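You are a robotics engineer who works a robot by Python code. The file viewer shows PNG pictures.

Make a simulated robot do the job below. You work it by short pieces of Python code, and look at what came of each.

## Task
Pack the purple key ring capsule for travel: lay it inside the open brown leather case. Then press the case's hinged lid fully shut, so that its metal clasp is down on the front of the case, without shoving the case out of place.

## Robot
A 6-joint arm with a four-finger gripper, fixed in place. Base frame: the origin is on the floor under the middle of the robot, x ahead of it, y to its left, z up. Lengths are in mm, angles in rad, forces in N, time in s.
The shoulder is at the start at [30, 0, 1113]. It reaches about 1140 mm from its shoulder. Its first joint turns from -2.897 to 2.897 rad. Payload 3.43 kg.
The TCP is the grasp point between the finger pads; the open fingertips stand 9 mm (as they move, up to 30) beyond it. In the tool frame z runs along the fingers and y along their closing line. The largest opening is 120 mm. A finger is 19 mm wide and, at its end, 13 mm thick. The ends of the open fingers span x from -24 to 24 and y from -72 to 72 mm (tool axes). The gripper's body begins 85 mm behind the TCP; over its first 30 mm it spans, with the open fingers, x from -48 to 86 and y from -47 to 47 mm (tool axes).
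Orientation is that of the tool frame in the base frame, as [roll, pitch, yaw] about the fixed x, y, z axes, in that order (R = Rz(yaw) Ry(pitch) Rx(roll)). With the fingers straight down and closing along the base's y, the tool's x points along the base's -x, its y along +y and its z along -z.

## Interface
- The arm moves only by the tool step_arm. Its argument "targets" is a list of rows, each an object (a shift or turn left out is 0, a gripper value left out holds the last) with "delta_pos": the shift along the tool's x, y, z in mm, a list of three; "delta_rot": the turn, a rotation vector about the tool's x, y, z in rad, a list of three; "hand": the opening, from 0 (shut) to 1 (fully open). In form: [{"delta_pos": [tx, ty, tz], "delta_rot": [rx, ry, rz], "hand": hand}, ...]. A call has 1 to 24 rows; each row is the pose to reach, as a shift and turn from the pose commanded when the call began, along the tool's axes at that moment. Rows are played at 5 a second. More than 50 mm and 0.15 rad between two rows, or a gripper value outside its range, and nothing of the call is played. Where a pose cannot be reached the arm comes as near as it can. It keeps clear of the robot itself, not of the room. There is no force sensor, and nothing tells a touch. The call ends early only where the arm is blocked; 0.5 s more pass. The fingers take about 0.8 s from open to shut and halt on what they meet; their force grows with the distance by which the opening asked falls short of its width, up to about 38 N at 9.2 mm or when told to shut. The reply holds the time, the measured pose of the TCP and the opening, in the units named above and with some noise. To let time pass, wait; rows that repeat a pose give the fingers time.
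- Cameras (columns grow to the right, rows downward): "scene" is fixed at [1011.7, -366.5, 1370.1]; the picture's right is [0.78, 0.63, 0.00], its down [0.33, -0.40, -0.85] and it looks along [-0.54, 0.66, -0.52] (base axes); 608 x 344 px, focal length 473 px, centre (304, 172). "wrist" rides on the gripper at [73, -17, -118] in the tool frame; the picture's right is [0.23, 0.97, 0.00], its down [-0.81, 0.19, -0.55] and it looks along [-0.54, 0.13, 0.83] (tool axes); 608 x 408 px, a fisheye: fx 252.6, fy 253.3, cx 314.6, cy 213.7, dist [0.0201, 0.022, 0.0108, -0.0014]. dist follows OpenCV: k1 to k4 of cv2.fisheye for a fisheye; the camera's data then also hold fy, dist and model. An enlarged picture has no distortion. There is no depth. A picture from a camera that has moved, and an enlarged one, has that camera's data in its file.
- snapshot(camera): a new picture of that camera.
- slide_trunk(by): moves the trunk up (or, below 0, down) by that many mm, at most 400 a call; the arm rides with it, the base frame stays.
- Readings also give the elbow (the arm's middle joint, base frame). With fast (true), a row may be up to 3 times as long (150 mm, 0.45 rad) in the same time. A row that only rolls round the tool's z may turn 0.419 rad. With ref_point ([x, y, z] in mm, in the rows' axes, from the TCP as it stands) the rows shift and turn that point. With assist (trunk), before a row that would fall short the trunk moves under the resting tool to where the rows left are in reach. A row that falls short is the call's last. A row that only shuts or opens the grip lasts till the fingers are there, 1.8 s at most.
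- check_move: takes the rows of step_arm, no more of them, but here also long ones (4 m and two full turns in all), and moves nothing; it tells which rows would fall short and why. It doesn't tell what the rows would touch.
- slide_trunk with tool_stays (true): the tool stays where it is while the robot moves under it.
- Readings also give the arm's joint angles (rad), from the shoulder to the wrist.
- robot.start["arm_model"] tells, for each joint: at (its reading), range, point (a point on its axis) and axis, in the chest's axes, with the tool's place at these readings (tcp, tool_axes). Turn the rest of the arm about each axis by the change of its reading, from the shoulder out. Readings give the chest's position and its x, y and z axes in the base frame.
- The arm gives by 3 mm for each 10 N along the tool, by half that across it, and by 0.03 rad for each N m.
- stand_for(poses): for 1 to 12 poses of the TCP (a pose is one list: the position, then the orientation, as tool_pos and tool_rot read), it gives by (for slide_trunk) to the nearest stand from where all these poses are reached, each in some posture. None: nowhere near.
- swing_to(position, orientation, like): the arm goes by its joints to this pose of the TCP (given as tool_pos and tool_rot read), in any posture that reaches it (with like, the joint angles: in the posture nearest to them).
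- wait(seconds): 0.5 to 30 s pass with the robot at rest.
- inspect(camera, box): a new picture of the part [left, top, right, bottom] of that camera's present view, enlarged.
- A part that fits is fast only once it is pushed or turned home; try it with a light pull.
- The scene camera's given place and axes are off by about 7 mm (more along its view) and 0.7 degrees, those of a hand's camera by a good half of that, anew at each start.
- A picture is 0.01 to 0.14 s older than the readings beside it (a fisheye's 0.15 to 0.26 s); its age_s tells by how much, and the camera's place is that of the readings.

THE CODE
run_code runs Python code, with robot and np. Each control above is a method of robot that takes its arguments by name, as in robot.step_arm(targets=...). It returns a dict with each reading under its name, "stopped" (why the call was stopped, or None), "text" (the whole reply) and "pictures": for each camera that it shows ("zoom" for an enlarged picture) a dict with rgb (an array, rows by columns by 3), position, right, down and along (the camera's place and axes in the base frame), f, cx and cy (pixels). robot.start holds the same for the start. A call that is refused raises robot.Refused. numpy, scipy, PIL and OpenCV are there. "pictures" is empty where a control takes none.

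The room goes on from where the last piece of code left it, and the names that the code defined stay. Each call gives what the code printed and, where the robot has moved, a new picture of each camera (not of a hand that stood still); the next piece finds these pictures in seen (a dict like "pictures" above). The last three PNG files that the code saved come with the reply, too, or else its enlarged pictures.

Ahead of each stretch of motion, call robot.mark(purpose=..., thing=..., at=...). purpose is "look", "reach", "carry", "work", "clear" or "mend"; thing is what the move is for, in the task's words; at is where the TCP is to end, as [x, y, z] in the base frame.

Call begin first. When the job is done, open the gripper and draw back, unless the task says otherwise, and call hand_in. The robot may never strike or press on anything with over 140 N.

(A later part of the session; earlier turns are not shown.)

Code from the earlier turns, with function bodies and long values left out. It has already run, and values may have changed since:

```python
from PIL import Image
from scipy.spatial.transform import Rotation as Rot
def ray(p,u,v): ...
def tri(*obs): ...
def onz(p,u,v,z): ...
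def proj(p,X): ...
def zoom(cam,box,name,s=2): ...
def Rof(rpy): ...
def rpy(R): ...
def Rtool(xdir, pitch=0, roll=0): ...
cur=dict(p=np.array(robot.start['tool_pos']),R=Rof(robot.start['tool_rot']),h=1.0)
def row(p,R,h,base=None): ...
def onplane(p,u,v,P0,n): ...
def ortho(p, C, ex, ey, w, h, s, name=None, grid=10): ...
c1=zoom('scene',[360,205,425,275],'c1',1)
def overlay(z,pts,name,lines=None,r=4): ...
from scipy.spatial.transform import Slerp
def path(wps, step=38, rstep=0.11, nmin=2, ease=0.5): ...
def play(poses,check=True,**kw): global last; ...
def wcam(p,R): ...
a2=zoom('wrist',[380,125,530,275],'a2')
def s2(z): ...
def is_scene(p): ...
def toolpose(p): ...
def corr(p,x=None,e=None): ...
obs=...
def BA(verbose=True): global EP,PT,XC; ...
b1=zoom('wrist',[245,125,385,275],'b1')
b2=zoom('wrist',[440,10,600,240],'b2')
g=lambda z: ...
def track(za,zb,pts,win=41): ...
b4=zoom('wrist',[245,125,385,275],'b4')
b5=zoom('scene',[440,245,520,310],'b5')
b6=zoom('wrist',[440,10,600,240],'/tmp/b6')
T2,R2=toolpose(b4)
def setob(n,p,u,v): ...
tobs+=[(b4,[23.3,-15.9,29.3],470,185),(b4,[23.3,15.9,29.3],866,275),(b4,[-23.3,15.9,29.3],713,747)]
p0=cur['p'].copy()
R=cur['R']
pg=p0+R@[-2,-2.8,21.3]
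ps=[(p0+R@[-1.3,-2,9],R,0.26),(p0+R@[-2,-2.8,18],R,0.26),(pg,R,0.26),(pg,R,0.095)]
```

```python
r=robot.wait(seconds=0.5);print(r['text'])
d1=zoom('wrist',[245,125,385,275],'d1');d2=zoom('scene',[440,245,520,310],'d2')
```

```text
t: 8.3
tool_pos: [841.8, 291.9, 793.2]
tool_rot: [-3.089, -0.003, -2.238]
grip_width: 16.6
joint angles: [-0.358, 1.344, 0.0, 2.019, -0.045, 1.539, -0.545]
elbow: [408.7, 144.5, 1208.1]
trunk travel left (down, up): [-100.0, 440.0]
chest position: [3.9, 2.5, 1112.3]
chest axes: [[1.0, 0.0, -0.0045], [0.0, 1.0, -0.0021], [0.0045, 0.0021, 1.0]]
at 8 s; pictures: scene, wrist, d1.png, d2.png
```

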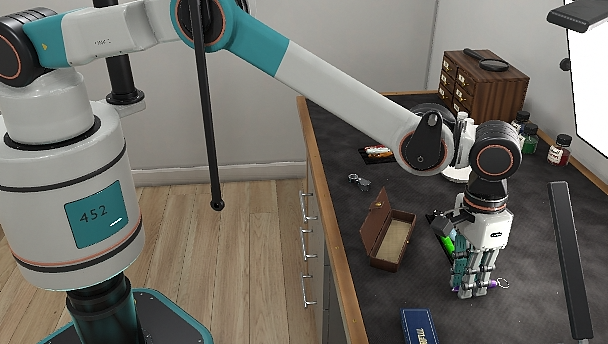

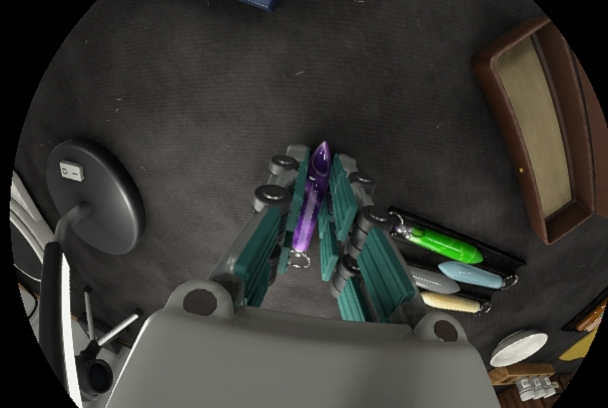

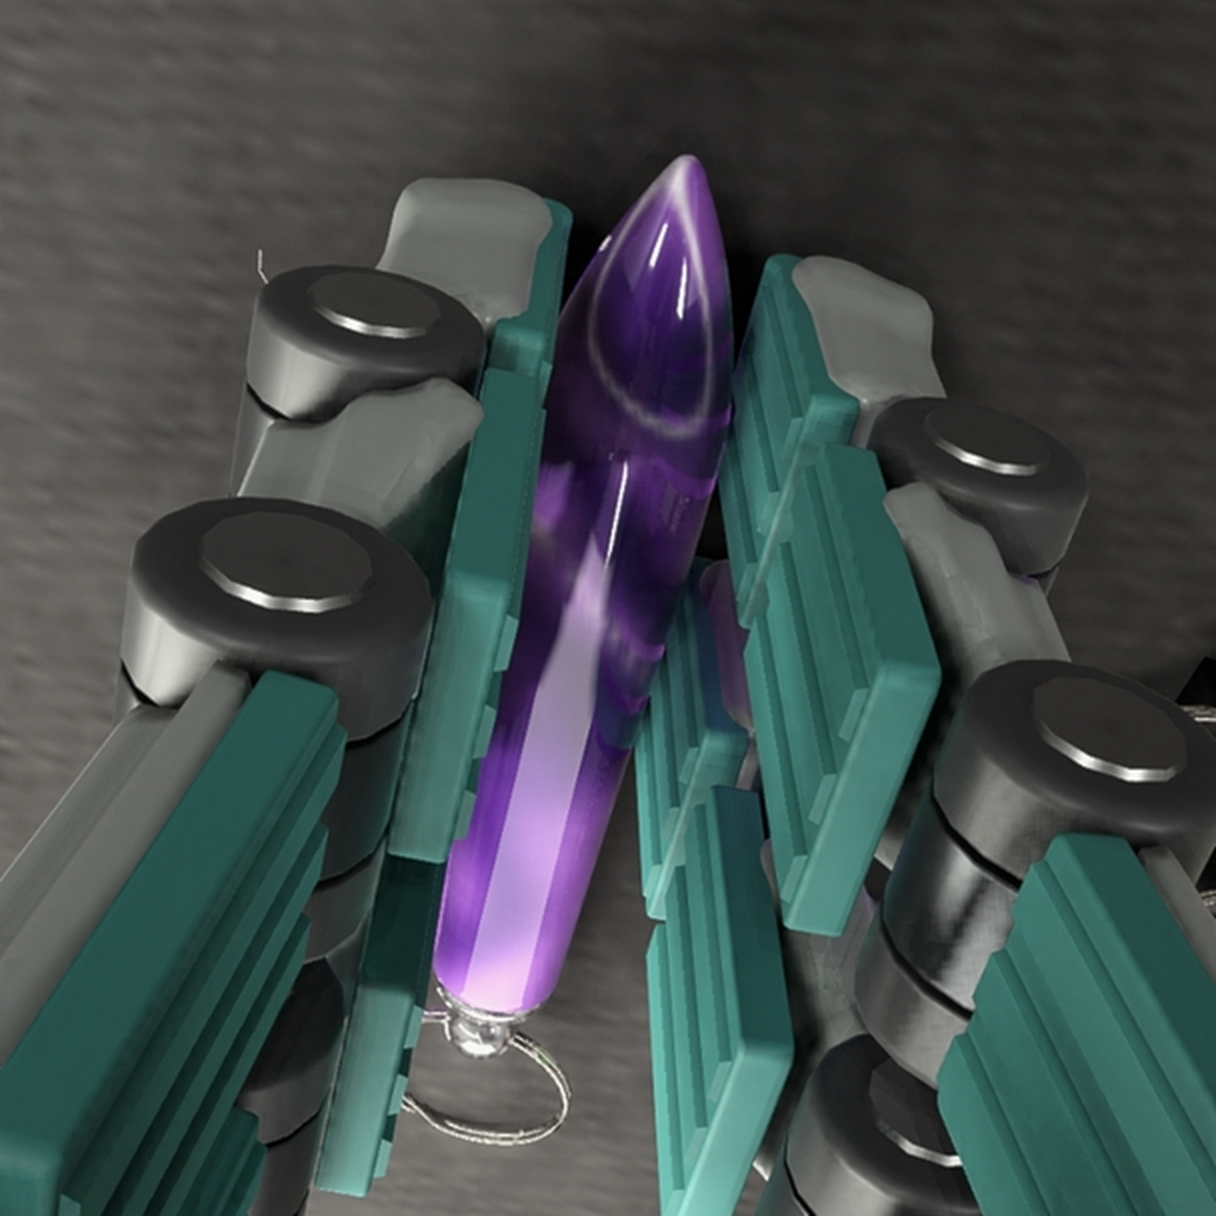

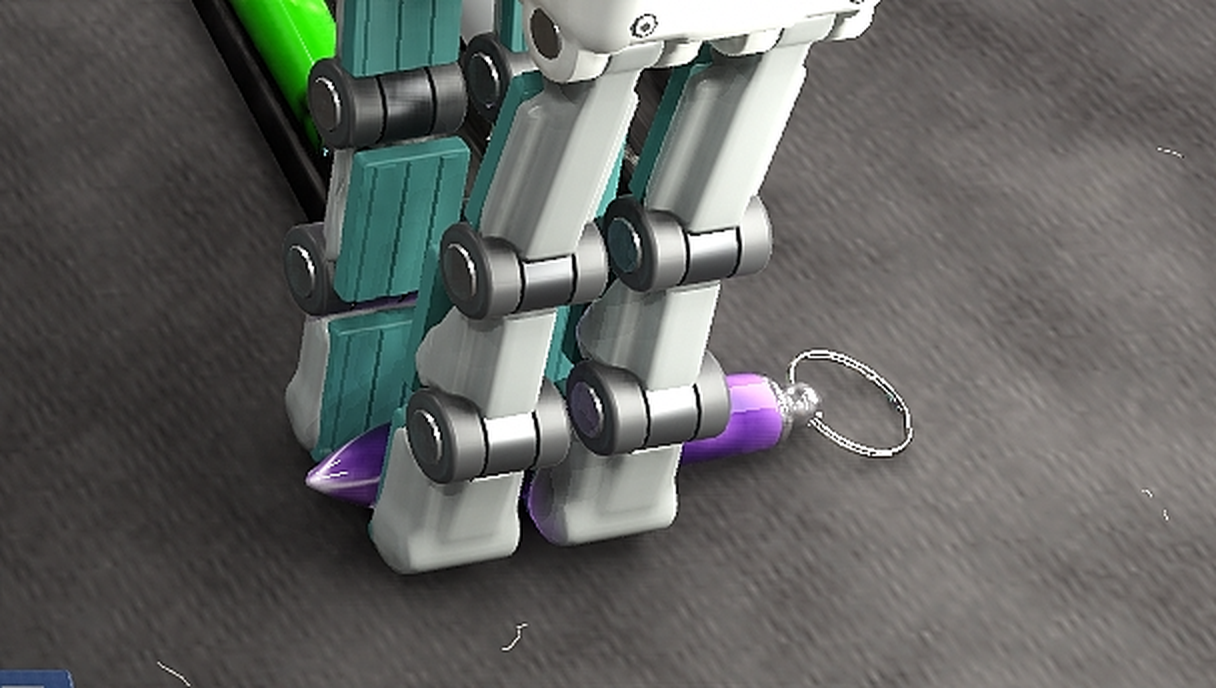

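```python
T3,R3=toolpose(d1);print(T3)
tl=lambda X:(R3.T@(X-T3)).round(1)
for n,o in dict(tip=[(corr(d1),688,157),(corr(d2),306,482)],ball=[(corr(d1),478,1032),(corr(d2),800,401)],padR=[(corr(d1),770,257),(corr(d2),314,455)],dust=[(corr(d1),260,250),(corr(d2),503,649)]).items():
    X,e=tri(*o);print(n,X,e,tl(X))
for q in [(572,210),(770,257)]:
    print(q,[tl(onplane(corr(d1),*q,T3+R3@[xx,0,0],R3[:,0])) for xx in (23.3,)])
L=(PT['lidFT']-PT['lidNT'])+(PT['lidFB']-PT['lidNB']);L[2]=0;L/=np.linalg.norm(L);F=np.array([L[1],-L[0],0]);print('L',np.degrees(np.arctan2(L[1],L[0])))
C=np.array([676.5,323.5,784.])
ims=[ortho(corr(p),C,L,-F,200,70,7) for p in (a2,b6,c1)]
Image.fromarray(np.vstack(ims)).save('o1.png')
for n in('lidFT','lidNT','lidFB','lidNB','tabN','tabF','clasp','stud','lin'):print(n,np.array([(PT[n]-C)@L,(PT[n]-C)@F,PT[n][2]]).round(1))
```

```text
[841.31376266 293.76547233 792.23772555]
tip [823.6 268.4 767.2] [0.4, 0.4] [30.8 -0.5 25.2]
ball [878.8 341.3 764.4] [0.4, 0.4] [-60.6   1.4  27.7]
padR [821.1 279.  763.7] [0.7, 0.7] [24.   8.2 28.2]
dust [860.5 263.8 757.3] [0.2, 0.2] [ 11.6 -31.8  36.6]
(572, 210) [array([23.3, -8. , 28.6])]
(770, 257) [array([23.3,  7.9, 28.4])]
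L 105.9538830708616
lidFT [ 82.1 -48.6 835.2]
lidNT [-82.5 -48.6 834.6]
lidFB [ 81.4 -28.9 785.4]
lidNB [-82.8 -28.9 784.5]
tabN [-11.5 -28.7 846. ]
tabF [ 12.9 -29.  846.6]
clasp [  0.5 -37.4 844.7]
stud [ -2.4  28.9 775.4]
lin [ 74.7 -21.2 762.1]
at 8 s; pictures: o1.png
```

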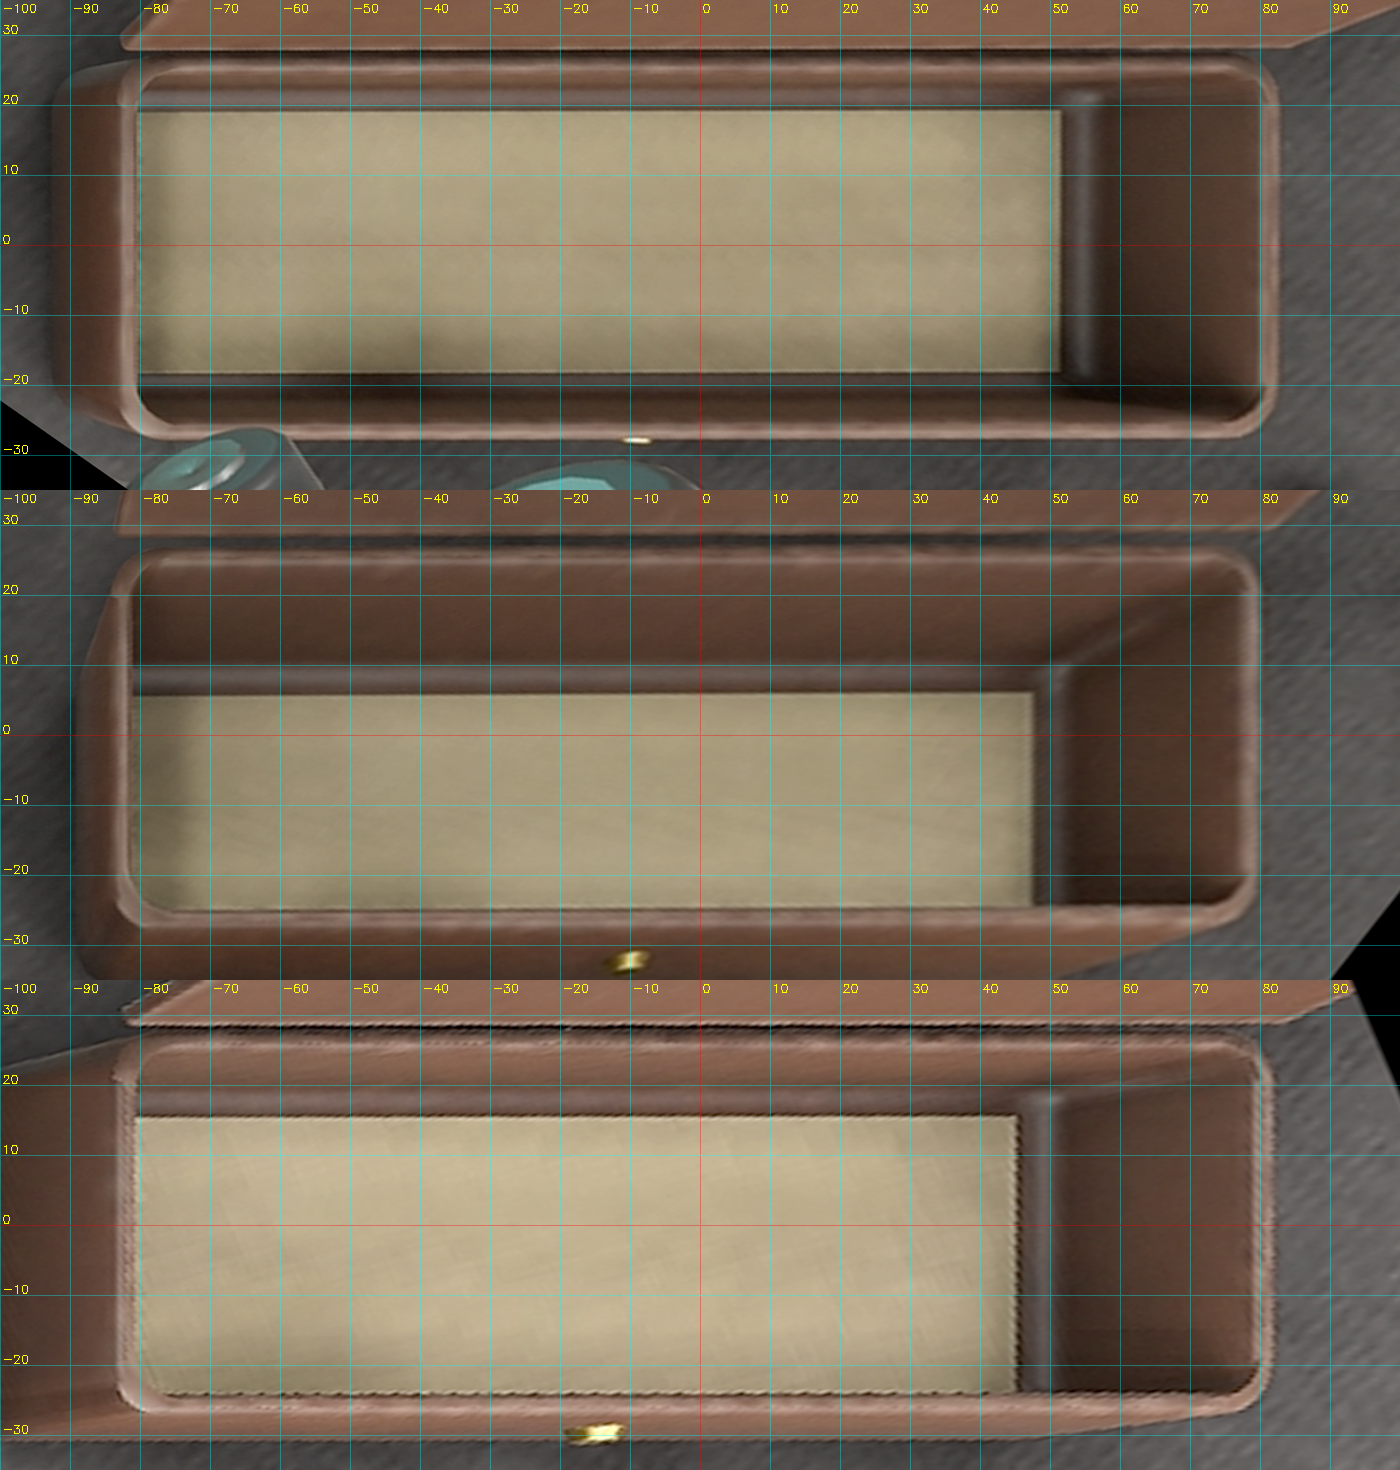

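```python
RP=Rtool(-L,0,0)
PL=C+L*(-43.5);PL[2]=829
print(PL)
h=cur['h'];p0=cur['p'].copy()
sl=Slerp([0,1],Rot.from_matrix([cur['R'],RP]))
robot.mark(purpose='carry',thing='purple key ring capsule',at=[float(PL[0]),float(PL[1]),797])
ps=path([(p0+[-5,-2,22],sl(0.02).as_matrix(),h),([800,286,843],sl(0.3).as_matrix(),h),(PL+F*25+[0,0,14],sl(0.93).as_matrix(),h),(PL,RP,h)],step=22,rstep=0.11,ease=0.6)
for q in ps: print(q[0].round(1),end=' ')
r=play(ps)
```

```text
[688.45656462 281.67547893 829.        ]
[842.6 291.8 801.3] [838.3 290.4 814.2] [827.1 288.4 828.6] [808.9 286.4 840.9] [791.2 286.1 843. ] [773.9 286.6 843. ] [756.7 287.3 843. ] [740. 288. 843.] [724.  288.4 843. ] [709.5 288.3 842.6] [697.1 284.9 835.5] [688.5 281.7 829. ] t: 11.2
tool_pos: [687.9, 279.5, 829.5]
tool_rot: [3.138, -0.002, -1.291]
grip_width: 16.6
joint angles: [-0.403, 0.965, 0.0, 2.365, -0.002, 1.571, -1.447]
elbow: [346.4, 132.9, 1348.9]
joints allow a turn about the tool's z of: [4.363, -1.571]
trunk travel left (down, up): [-100.0, 440.0]
chest position: [4.4, 1.9, 1112.0]
chest axes: [[1.0, 0.0, -0.0038], [0.0, 1.0, -0.002], [0.0038, 0.002, 1.0]]
rows 12 pos err [-0.6 -2.2  0.5] rot err [-0.0036  0.002  -0.0013]
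at 11 s; pictures: scene, wrist
```

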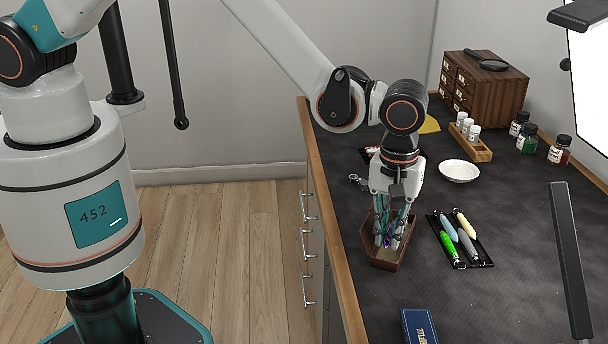

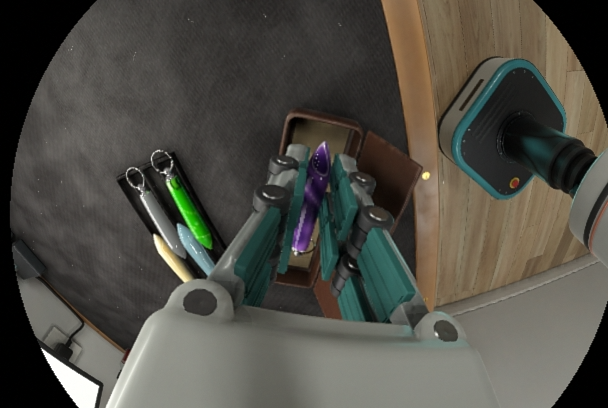

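```python
r=robot.wait(seconds=0.5);print(r['text'])
e1=zoom('wrist',[245,95,435,285],'e1');e2=zoom('scene',[355,195,425,275],'e2')
T4,R4=toolpose(e1);print(T4,rpy(R4))
i1=ortho(corr(e1),T4*[1,1,0]+[0,0,784]-R4[:,0]*40*[1,1,0],-R4[:,0]*[1,1,0],R4[:,1]*[1,1,0],200,90,7,'o1')
```

```text
t: 11.7
tool_pos: [688.0, 279.9, 829.6]
tool_rot: [3.138, -0.002, -1.292]
grip_width: 16.6
joint angles: [-0.403, 0.965, 0.0, 2.363, -0.002, 1.571, -1.445]
elbow: [346.4, 132.9, 1348.9]
trunk travel left (down, up): [-100.0, 440.0]
chest position: [4.4, 1.9, 1112.0]
chest axes: [[1.0, 0.0, -0.0037], [0.0, 1.0, -0.002], [0.0037, 0.002, 1.0]]
[685.59816289 279.73180904 829.32032724] [ 3.13612389 -0.00321713 -1.29456329]
at 12 s; pictures: scene, wrist, e1.png, e2.png, o1.png
```

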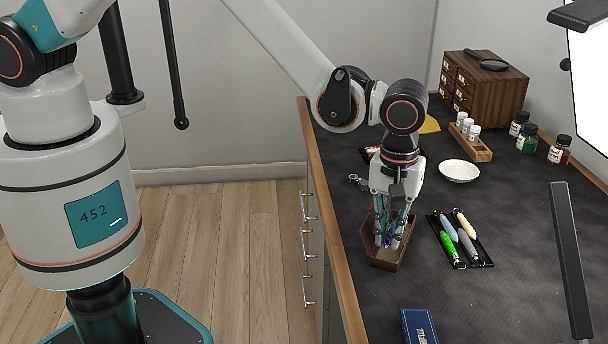

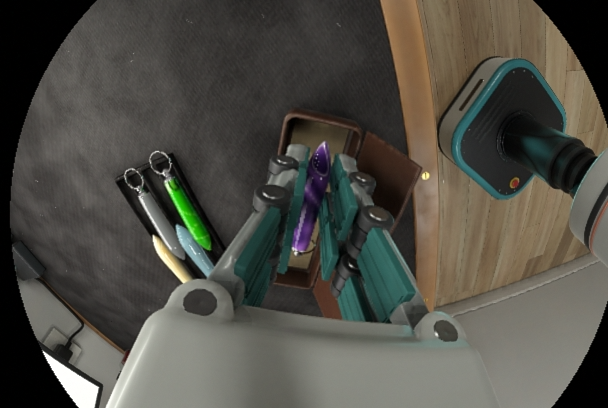

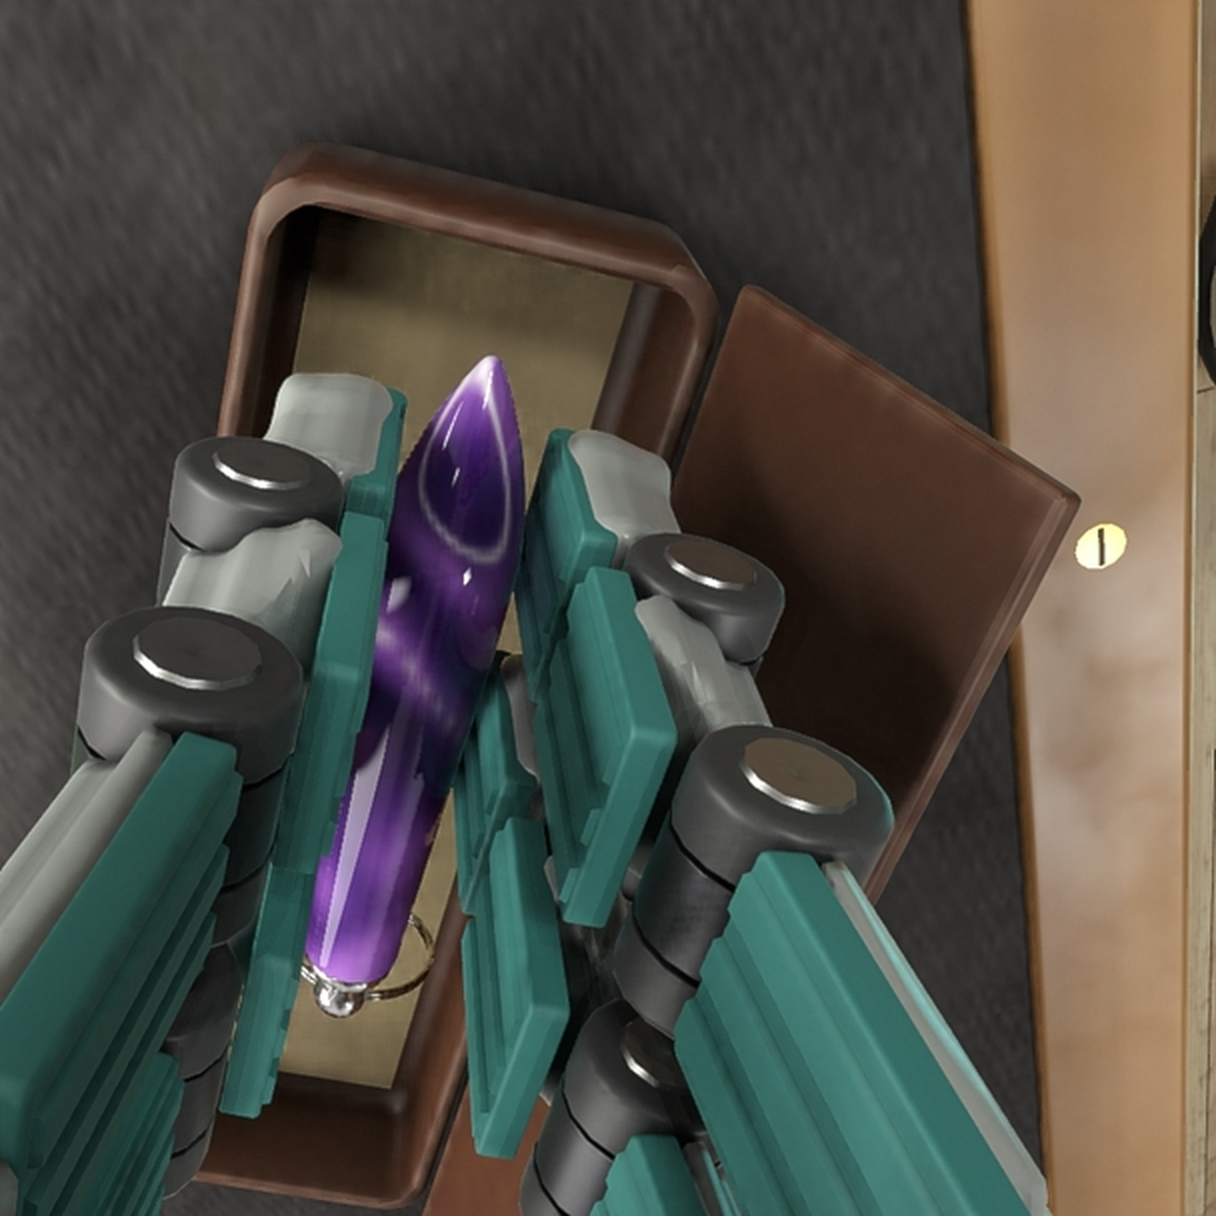

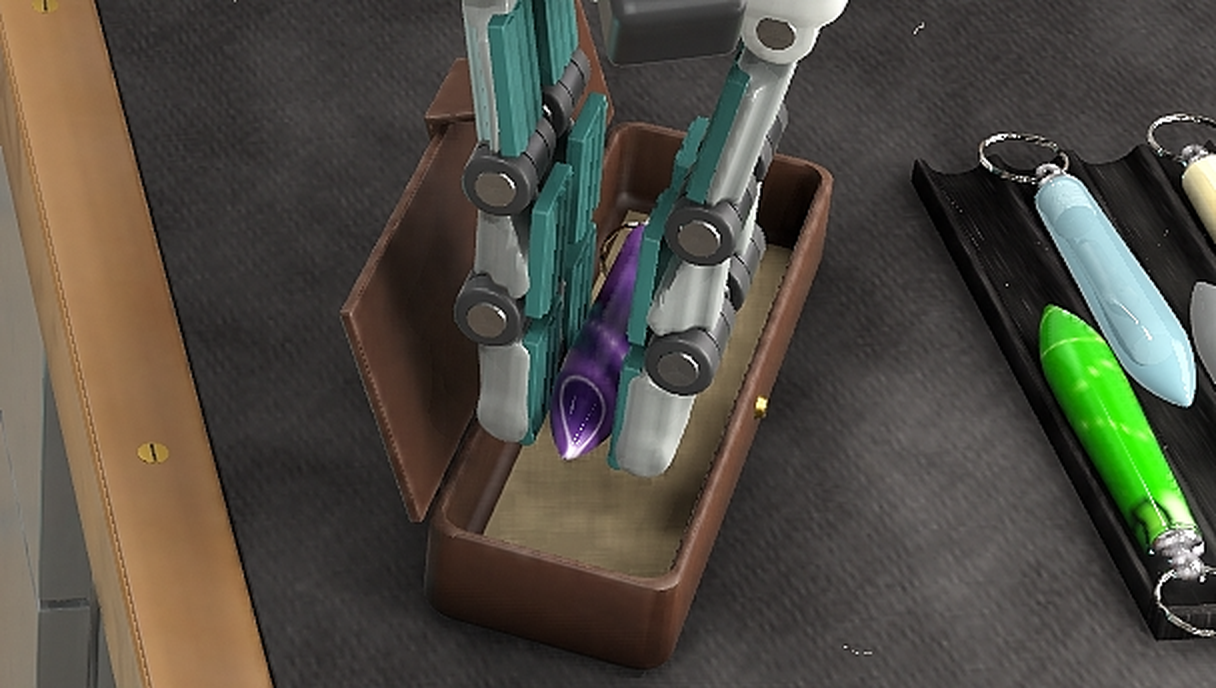

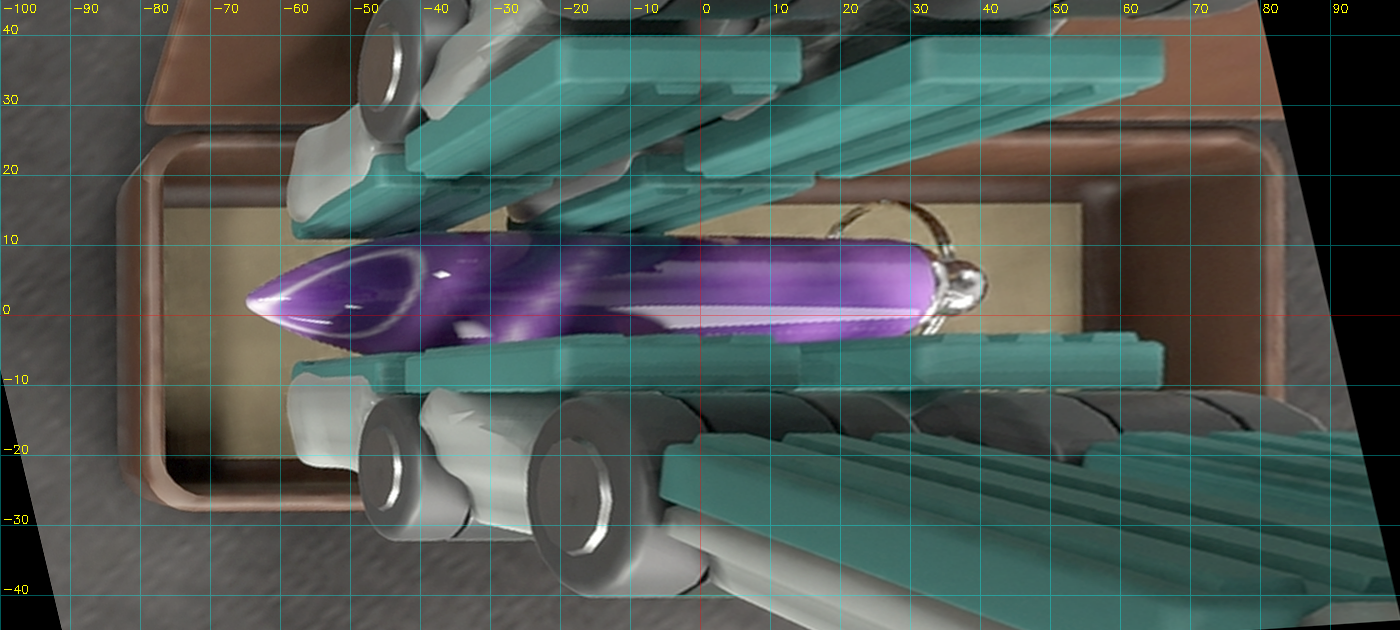

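```python
obs['lin']+=[(e1,391,1088)];obs['lidNB']+=[(e1,748,287)];obs['lidNT']+=[(e1,1078,497),(e2,345,314)];obs['screwA']+=[(e1,1101,546),(e2,152,452)]
obs['tip2']=[(e1,492,357),(e2,570,458)]
obs['pad2R']=[(e1,558,431),(e2,530,444)]
obs['pad2L']=[(e1,405,397),(e2,610,467)]
obs['kn2R']=[(e1,708,562),(e2,485,319)]
obs['kn2L']=[(e1,258,462),(e2,677,368)]
obs['kn1R']=[(e1,800,772),(e2,492,188)]
obs['kn1L']=[(e1,198,650),(e2,699,239)]
BA()
cs=lambda X:np.array([(X-C)@L,(X-C)@F,X[2]]).round(1)
for n in('tip2','pad2R','pad2L','kn2R','kn2L','kn1R','kn1L','tabN','lin','lidNB','lidNT'):print(n,cs(PT[n]))
print('TCP',cs(T4+EP[-1][:3]))
e3=zoom('wrist',[280,220,340,280],'e3')
```

```text
XC [ 4.5348 -5.2043 12.1338  0.0047 -0.0098  0.0002  1.1975  1.1933 -0.1146 -0.0002 -0.0035 -0.0013]
E [[-0.0132  0.076   0.0055 -0.0001 -0.      0.0002]
 [-0.5685 -0.315  -1.4118 -0.0004  0.0007  0.0007]
 [ 1.7518  0.7535  0.1661  0.0007 -0.0002 -0.0003]
 [-0.0565 -0.1151  0.31   -0.0003 -0.0001 -0.0004]]
screwA [595.6 243.7 757.2] [ 0.1  0.1 -0.3  0.  -0.3  0.3  0.3  0.3  0.1  0.4]
clasp [640.1 312.7 844.2] [-0.6 -0.3  0.2  0.3  0.1  0.6]
lidFT [606.9 387.9 834.4] [-0.1 -0.1 -0.1  0.  -0.2 -0.7]
lidNT [652.3 229.9 834.4] [ 0.4  0.5 -0.1 -0.3 -1.  -0.3 -0.5 -0.4 -0.3 -0.  -0.5 -0.1]
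tabN [651.7 303.5 845.5] [ 2.9  0.7 -0.2 -0.6  0.3  0.1]
tabF [644.7 326.9 846. ] [-0.6 -0.4  0.1  0.4 -0.4 -0.1]
tip [822.  267.7 766.4] [ 0.   0.5 -0.1  0.3  0.3  0.3  0.1 -0.2]
ball [878.8 339.4 764.5] [ 0.2 -1.3 -0.4 -0.7  0.1  0.1 -0.3  0.6]
dust1 [860.4 261.8 757.9] [ 0.4  0.2  0.1  0.1 -0.2  0.  -0.5  0.1]
dust2 [861.4 269.3 757.5] [ 0.  -0.1  0.2 -0.2]
lin [635.1 389.  760.7] [ 0.2  0.5 -0.1 -0.  -0.3 -1.8 -0.2  0.3]
lidNB [671.  235.5 783.3] [-0.  -0.6  0.5  0.8  0.6  0.5 -0.3 -0.3]
lidFB [625.8 393.5 784. ] [-0.2 -0.7 -0.2 -0.   0.2  0.8]
ringB [702.2 466.7 763.8] [-0.  -0.2 -0.1  0.3 -0.4  0.2]
O [1016.8  182.2  782.8] [ 0.  -0.  -0.   0.1]
I [1008.7  190.   781.1] [-0.   0.   0.  -0.1]
screwB [464.6 374.7 757.4] [ 0.2 -0.7 -0.3 -0.3]
screwC [334.2 502.8 759.6] [-0.1  0.3  0.1  0.1]
stud [704.6 328.8 774.3] [ 0.9 -1.1  0.5  0.3 -0.4 -0.7]
padR1 [809.9 283.7 780.9] [ 0.1 -0.1  0.6 -0.1]
padR2 [821.7 298.9 780.2] [ 0.  -0.   0.2 -0.1]
tip2 [696.4 251.3 804.8] [-0.1 -0.  -1.1 -0.2]
pad2R [685.  256.1 799.2] [-0. -0. -0. -0.]
pad2L [701.1 261.2 798.2] [-0.1 -0.  -0.8 -0.1]
kn2R [674.7 251.4 830.6] [0.1 0.  0.9 0.4]
kn2L [714.4 262.5 831.1] [ 0.1 -0.   0.9 -0. ]
kn1R [673.3 251.4 864. ] [0.1 0.1 0.7 0.6]
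kn1L [714.8 263.1 864.4] [ 0.  -0.   0.1 -0. ]
rest [ 0.4 -0.2  0.1  0.2  0.3 -0.  -0.  -0.6 -0.1  0.4 -0.4  0.4  0.   0.4 -0.5 -0.   0.6 -0.1  0.2  0.3  0.   0.3  1.6 -1.1 -0.6  0.4]
tip2 [-74.9  -0.7 804.8]
pad2R [-67.1 -10.4 799.2]
pad2L [-66.6   6.6 798.2]
kn2R [-68.8 -21.6 830.6]
kn2L [-69.1  19.6 831.1]
kn1R [-68.4 -22.9 864. ]
kn1L [-68.6  20.2 864.4]
tabN [-12.4 -29.3 845.5]
lin [ 74.4 -21.8 760.7]
lidNB [-83.1 -29.4 783.3]
lidNT [-83.3 -49.  834.4]
TCP [-44.7  -3.4 829.6]
at 12 s; pictures: e3.png
```

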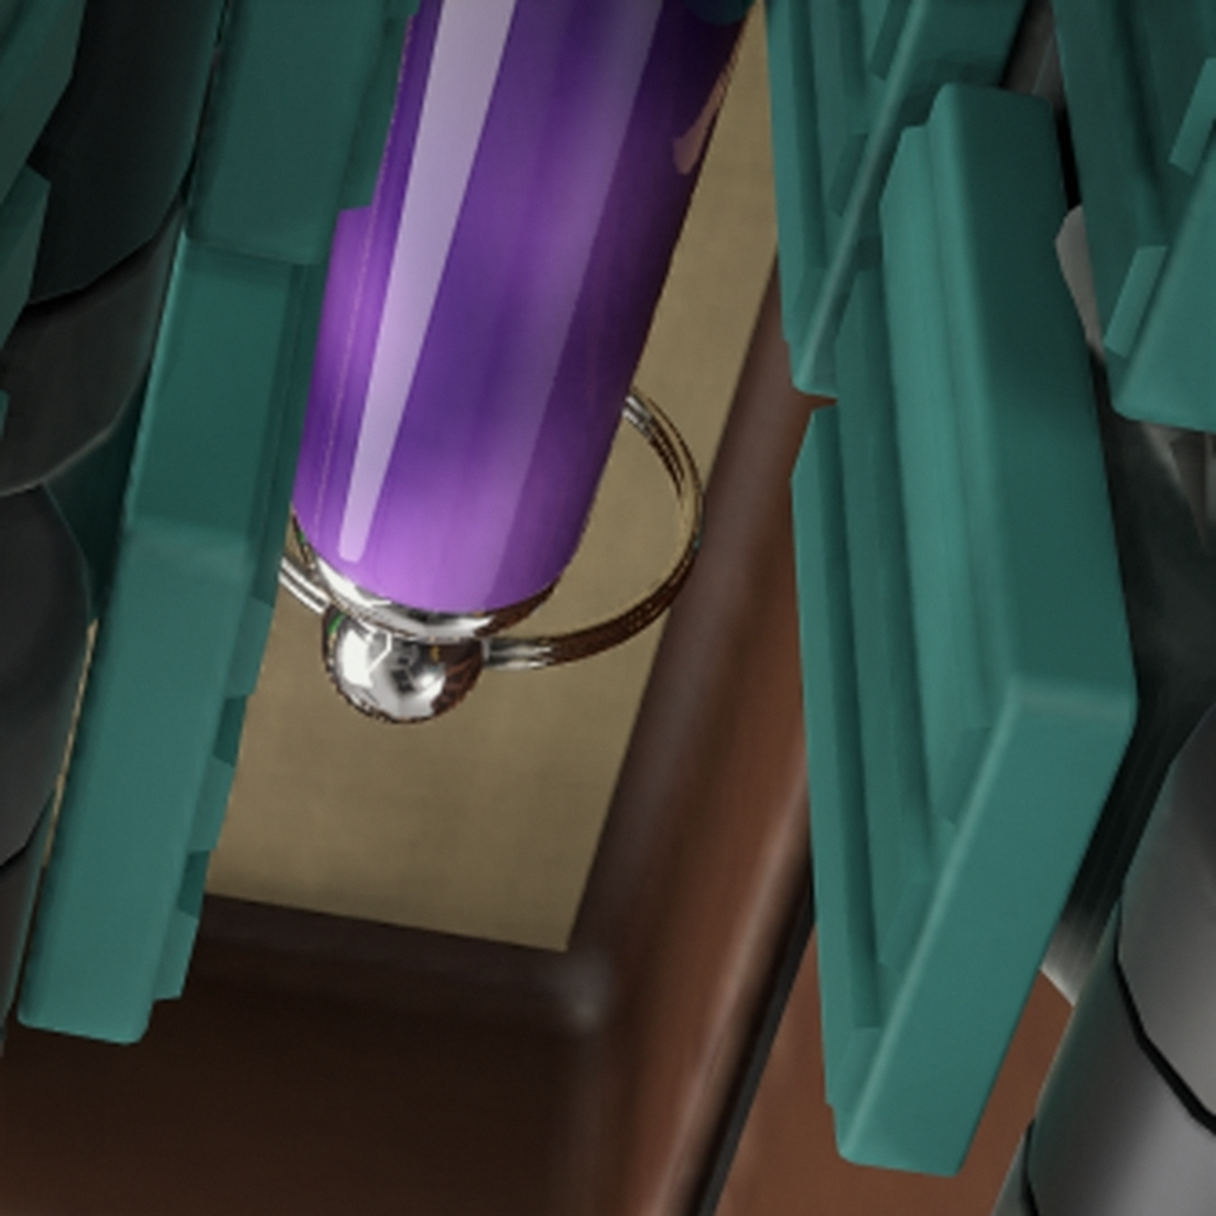

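```python
K0=cur['p']+cur['R']@[0,0,26];h=cur['h'];ps=[]
for dL,dF,dz,ro in [(3,.6,-3,-1.5),(8,1.2,-8,-3.5),(13,1.4,-14,-4.5),(13.5,1.4,-19,-4.5),(9.5,1.2,-22.5,-4.5),(4,1,-25.5,-4),(-1,.7,-29.5,-3),(-2.5,.7,-34,-2)]:
    R=Rtool(-L,0,ro);K=K0+L*dL+F*dF+[0,0,dz];ps.append((K-R@[0,0,26],R,h))
print((-ps[3][1][:,2])@F)
robot.mark(purpose='carry',thing='purple key ring capsule',at=ps[-1][0].round().tolist())
r=play(ps)
f1=zoom('wrist',[245,105,435,295],'f1');f2=zoom('scene',[355,195,425,275],'f2')
```

```text
0.07845909572784496
t: 13.6
tool_pos: [690.5, 278.8, 797.1]
tool_rot: [3.104, -0.006, -1.293]
grip_width: 16.6
joint angles: [-0.4, 1.04, 0.0, 2.389, 0.0, 1.604, -1.45]
elbow: [362.2, 139.1, 1324.2]
joints allow a turn about the tool's z of: [4.363, -1.571]
trunk travel left (down, up): [-100.0, 440.0]
chest position: [4.4, 1.9, 1112.0]
chest axes: [[1.0, 0.0, -0.0038], [0.0, 1.0, -0.002], [0.0038, 0.002, 1.0]]
rows 8 pos err [-0.2 -0.9  2.1] rot err [-0.0027  0.006   0.0009]
at 14 s; pictures: scene, wrist, f1.png, f2.png
```

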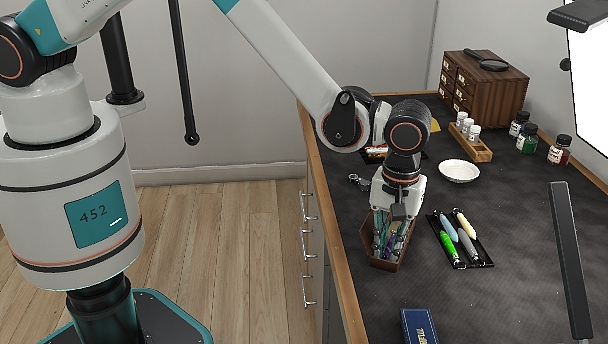

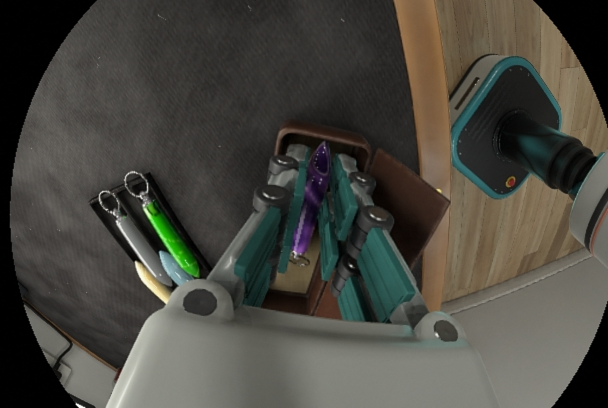

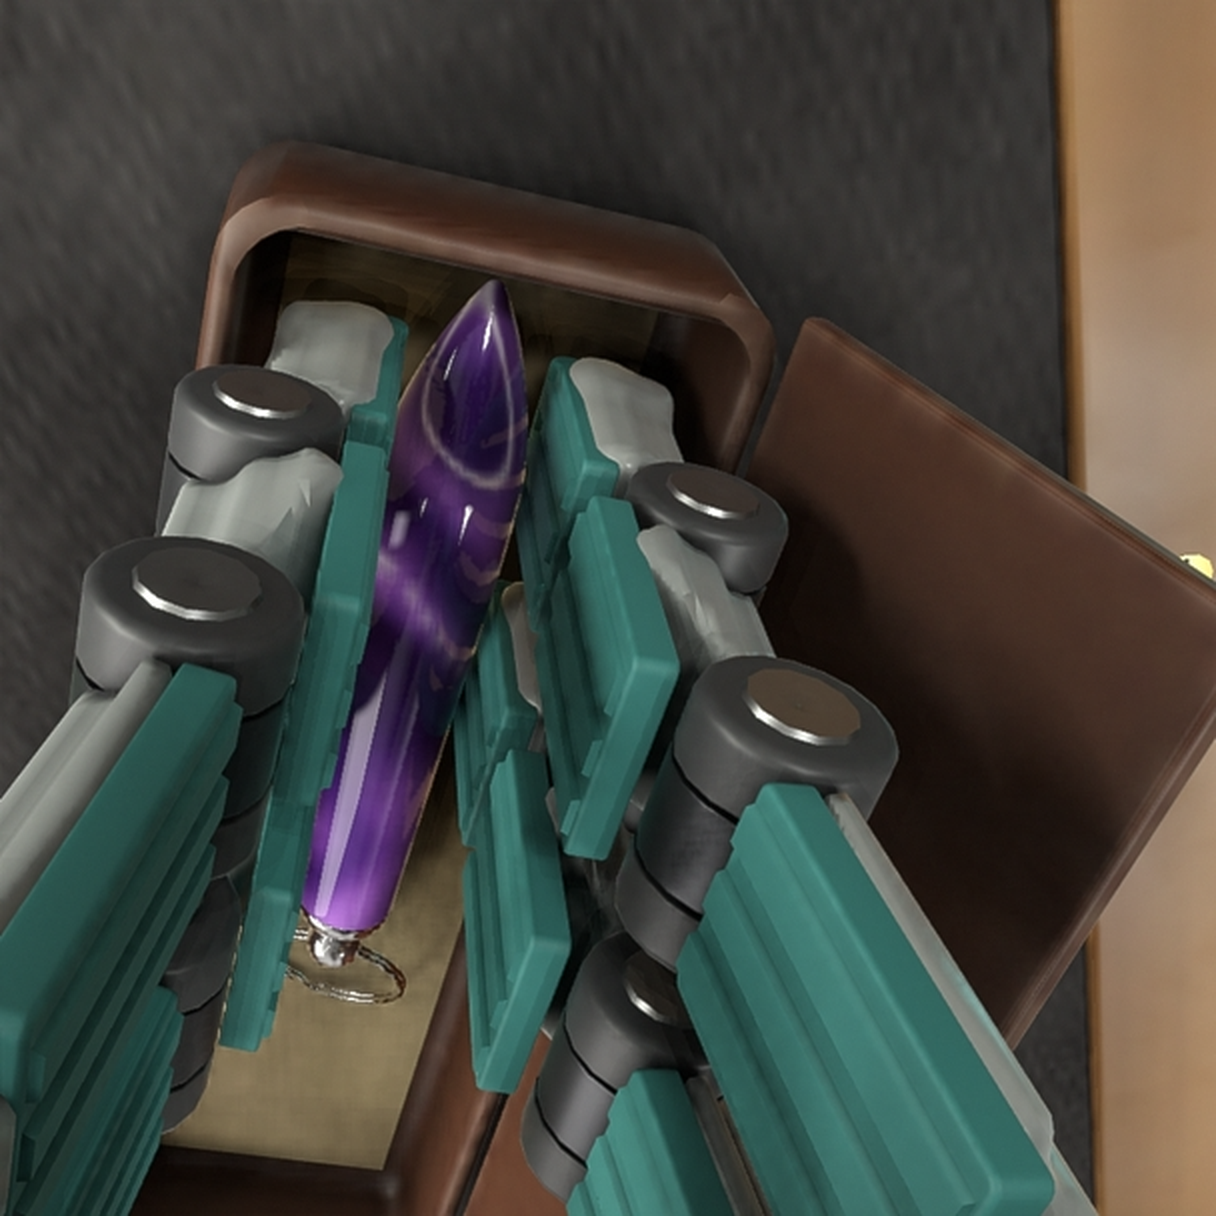

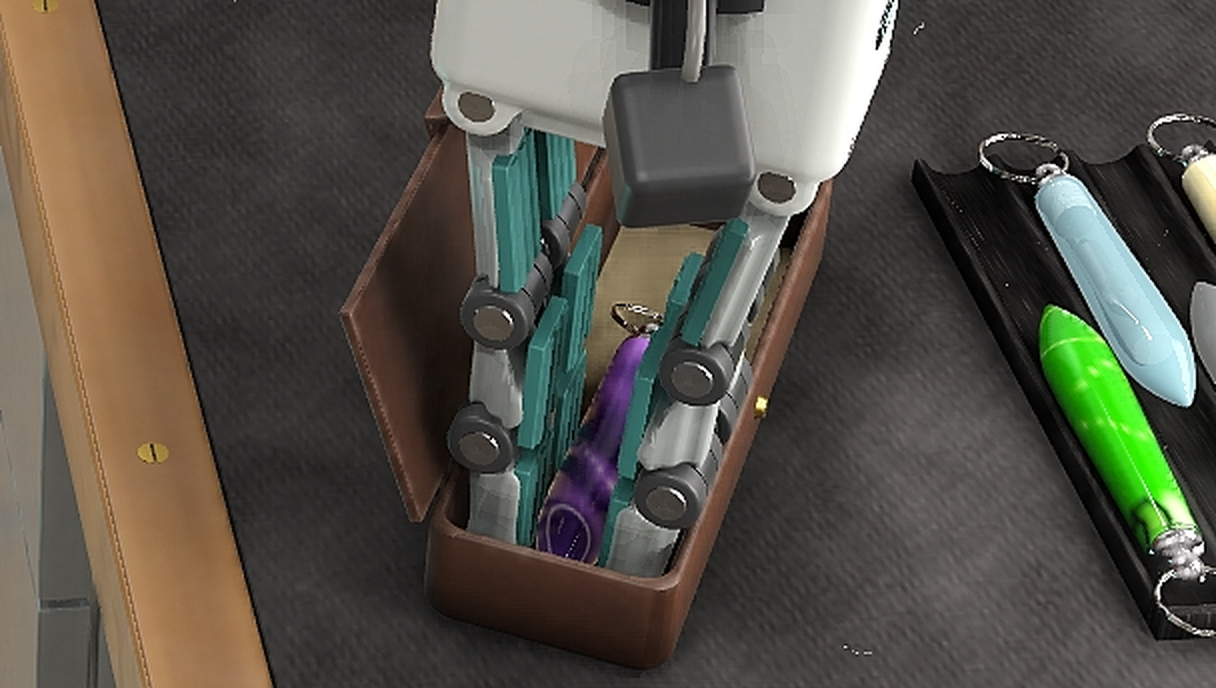

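```python
for n,o in dict(kn2L=[(f1,262,392),(f2,667,503)],kn2R=[(f1,712,492),(f2,478,447)],kn1L=[(f1,197,581),(f2,695,378)],kn1R=[(f1,802,704),(f2,493,323)],ball=[(f1,332,946),(f2,650,331)]).items():
    X,e=tri(*[(corr(p),u,v) for p,u,v in o]);print(n,cs(X),e)
T5,R5=toolpose(f1);print(cs(T5),cs(np.array(r['tool_pos'])))
ortho(corr(f1),T5+R5@[0,0,14],-R5[:,0],R5[:,1],120,80,9,'o1',grid=5);
```

```text
kn2L [-70.5  20.3 796. ] [0.3, 0.3]
kn2R [-70.8 -20.8 798. ] [0.0, 0.0]
kn1L [-70.1  22.6 830.2] [0.6, 0.6]
kn1R [-70.8 -20.1 832.1] [0.3, 0.3]
ball [  9.8  -1.3 776.6] [0.1, 0.1]
[-46.1  -0.6 795.8] [-46.8   1.2 797.1]
at 14 s; pictures: o1.png
```

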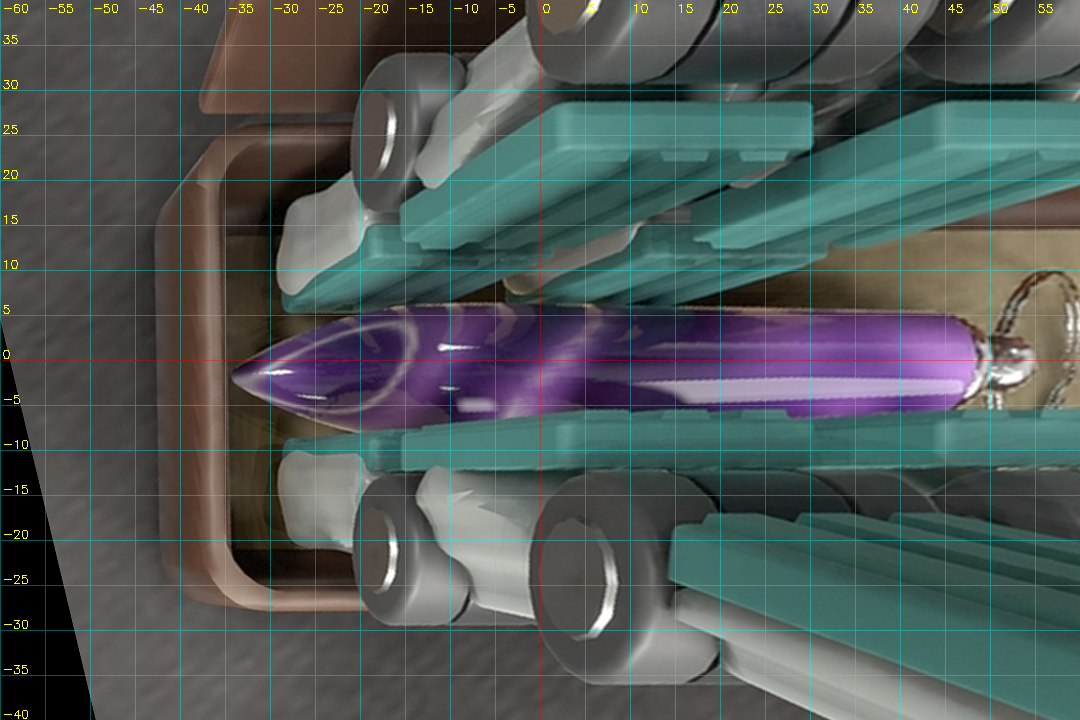

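```python
CC=C+L*(-0.9)+F*(-0.5);CC[2]=0
OFF=F*1.2+np.array([0,0,-1.])      # commanded minus actual
def cp(l,f,z): return CC+L*l+F*f+[0,0,z]+OFF
p0=cur['p']+[0,0,-1];R=cur['R']
robot.mark(purpose='clear',thing='purple key ring capsule',at=(p0-R[:,2]*30).round().tolist())
r=play([(p0,R,cur['h']),(p0,R,0.178),(p0,R,0.178),(p0-R[:,2]*8,R,0.178),(p0-R[:,2]*28,R,0.178)])
def lidpose(th,ro,rho=50,extra=0):
    t=np.radians(th);R=Rtool(-L,0,ro)
    f=-28+rho*np.cos(t)-(12+extra)*np.sin(t);z=783+rho*np.sin(t)+(12+extra)*np.cos(t)
    return cp(0,f,z)-R@[0,-6.5,20.3],R
pe,Re=lidpose(111.6,18,49,7);print(cs(pe))
```

```text
t: 20.0
tool_pos: [689.1, 280.0, 821.1]
tool_rot: [3.109, 0.0, -1.29]
grip_width: 21.3
joint angles: [-0.4, 0.993, 0.0, 2.356, 0.002, 1.599, -1.449]
elbow: [350.7, 137.8, 1340.3]
joints allow a turn about the tool's z of: [4.363, -1.571]
trunk travel left (down, up): [-100.0, 440.0]
chest position: [4.5, 1.8, 1112.0]
chest axes: [[1.0, 0.0, -0.0038], [0.0, 1.0, -0.002], [0.0038, 0.002, 1.0]]
rows 5 pos err [-2.5  0.  -0.9] rot err [ 0.0023  0.0001 -0.0023]
[ -0.9 -75.5 837.9]
at 20 s; pictures: scene, wrist
```

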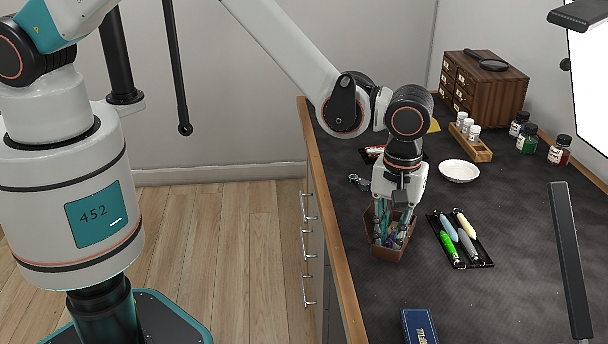

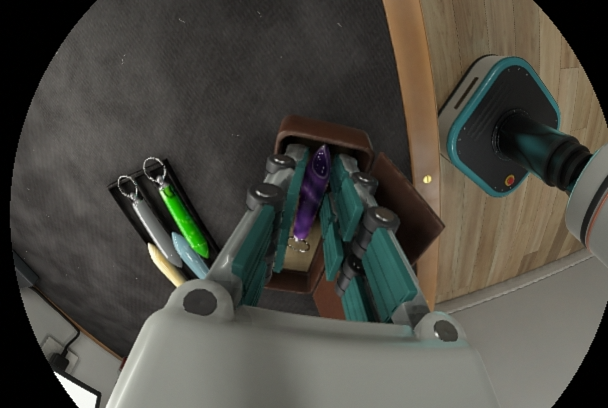

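```python
h1=zoom('wrist',[245,105,435,295],'h1');h2=zoom('scene',[355,195,425,275],'h2')
```

```text
at 20 s; pictures: h1.png, h2.png
```

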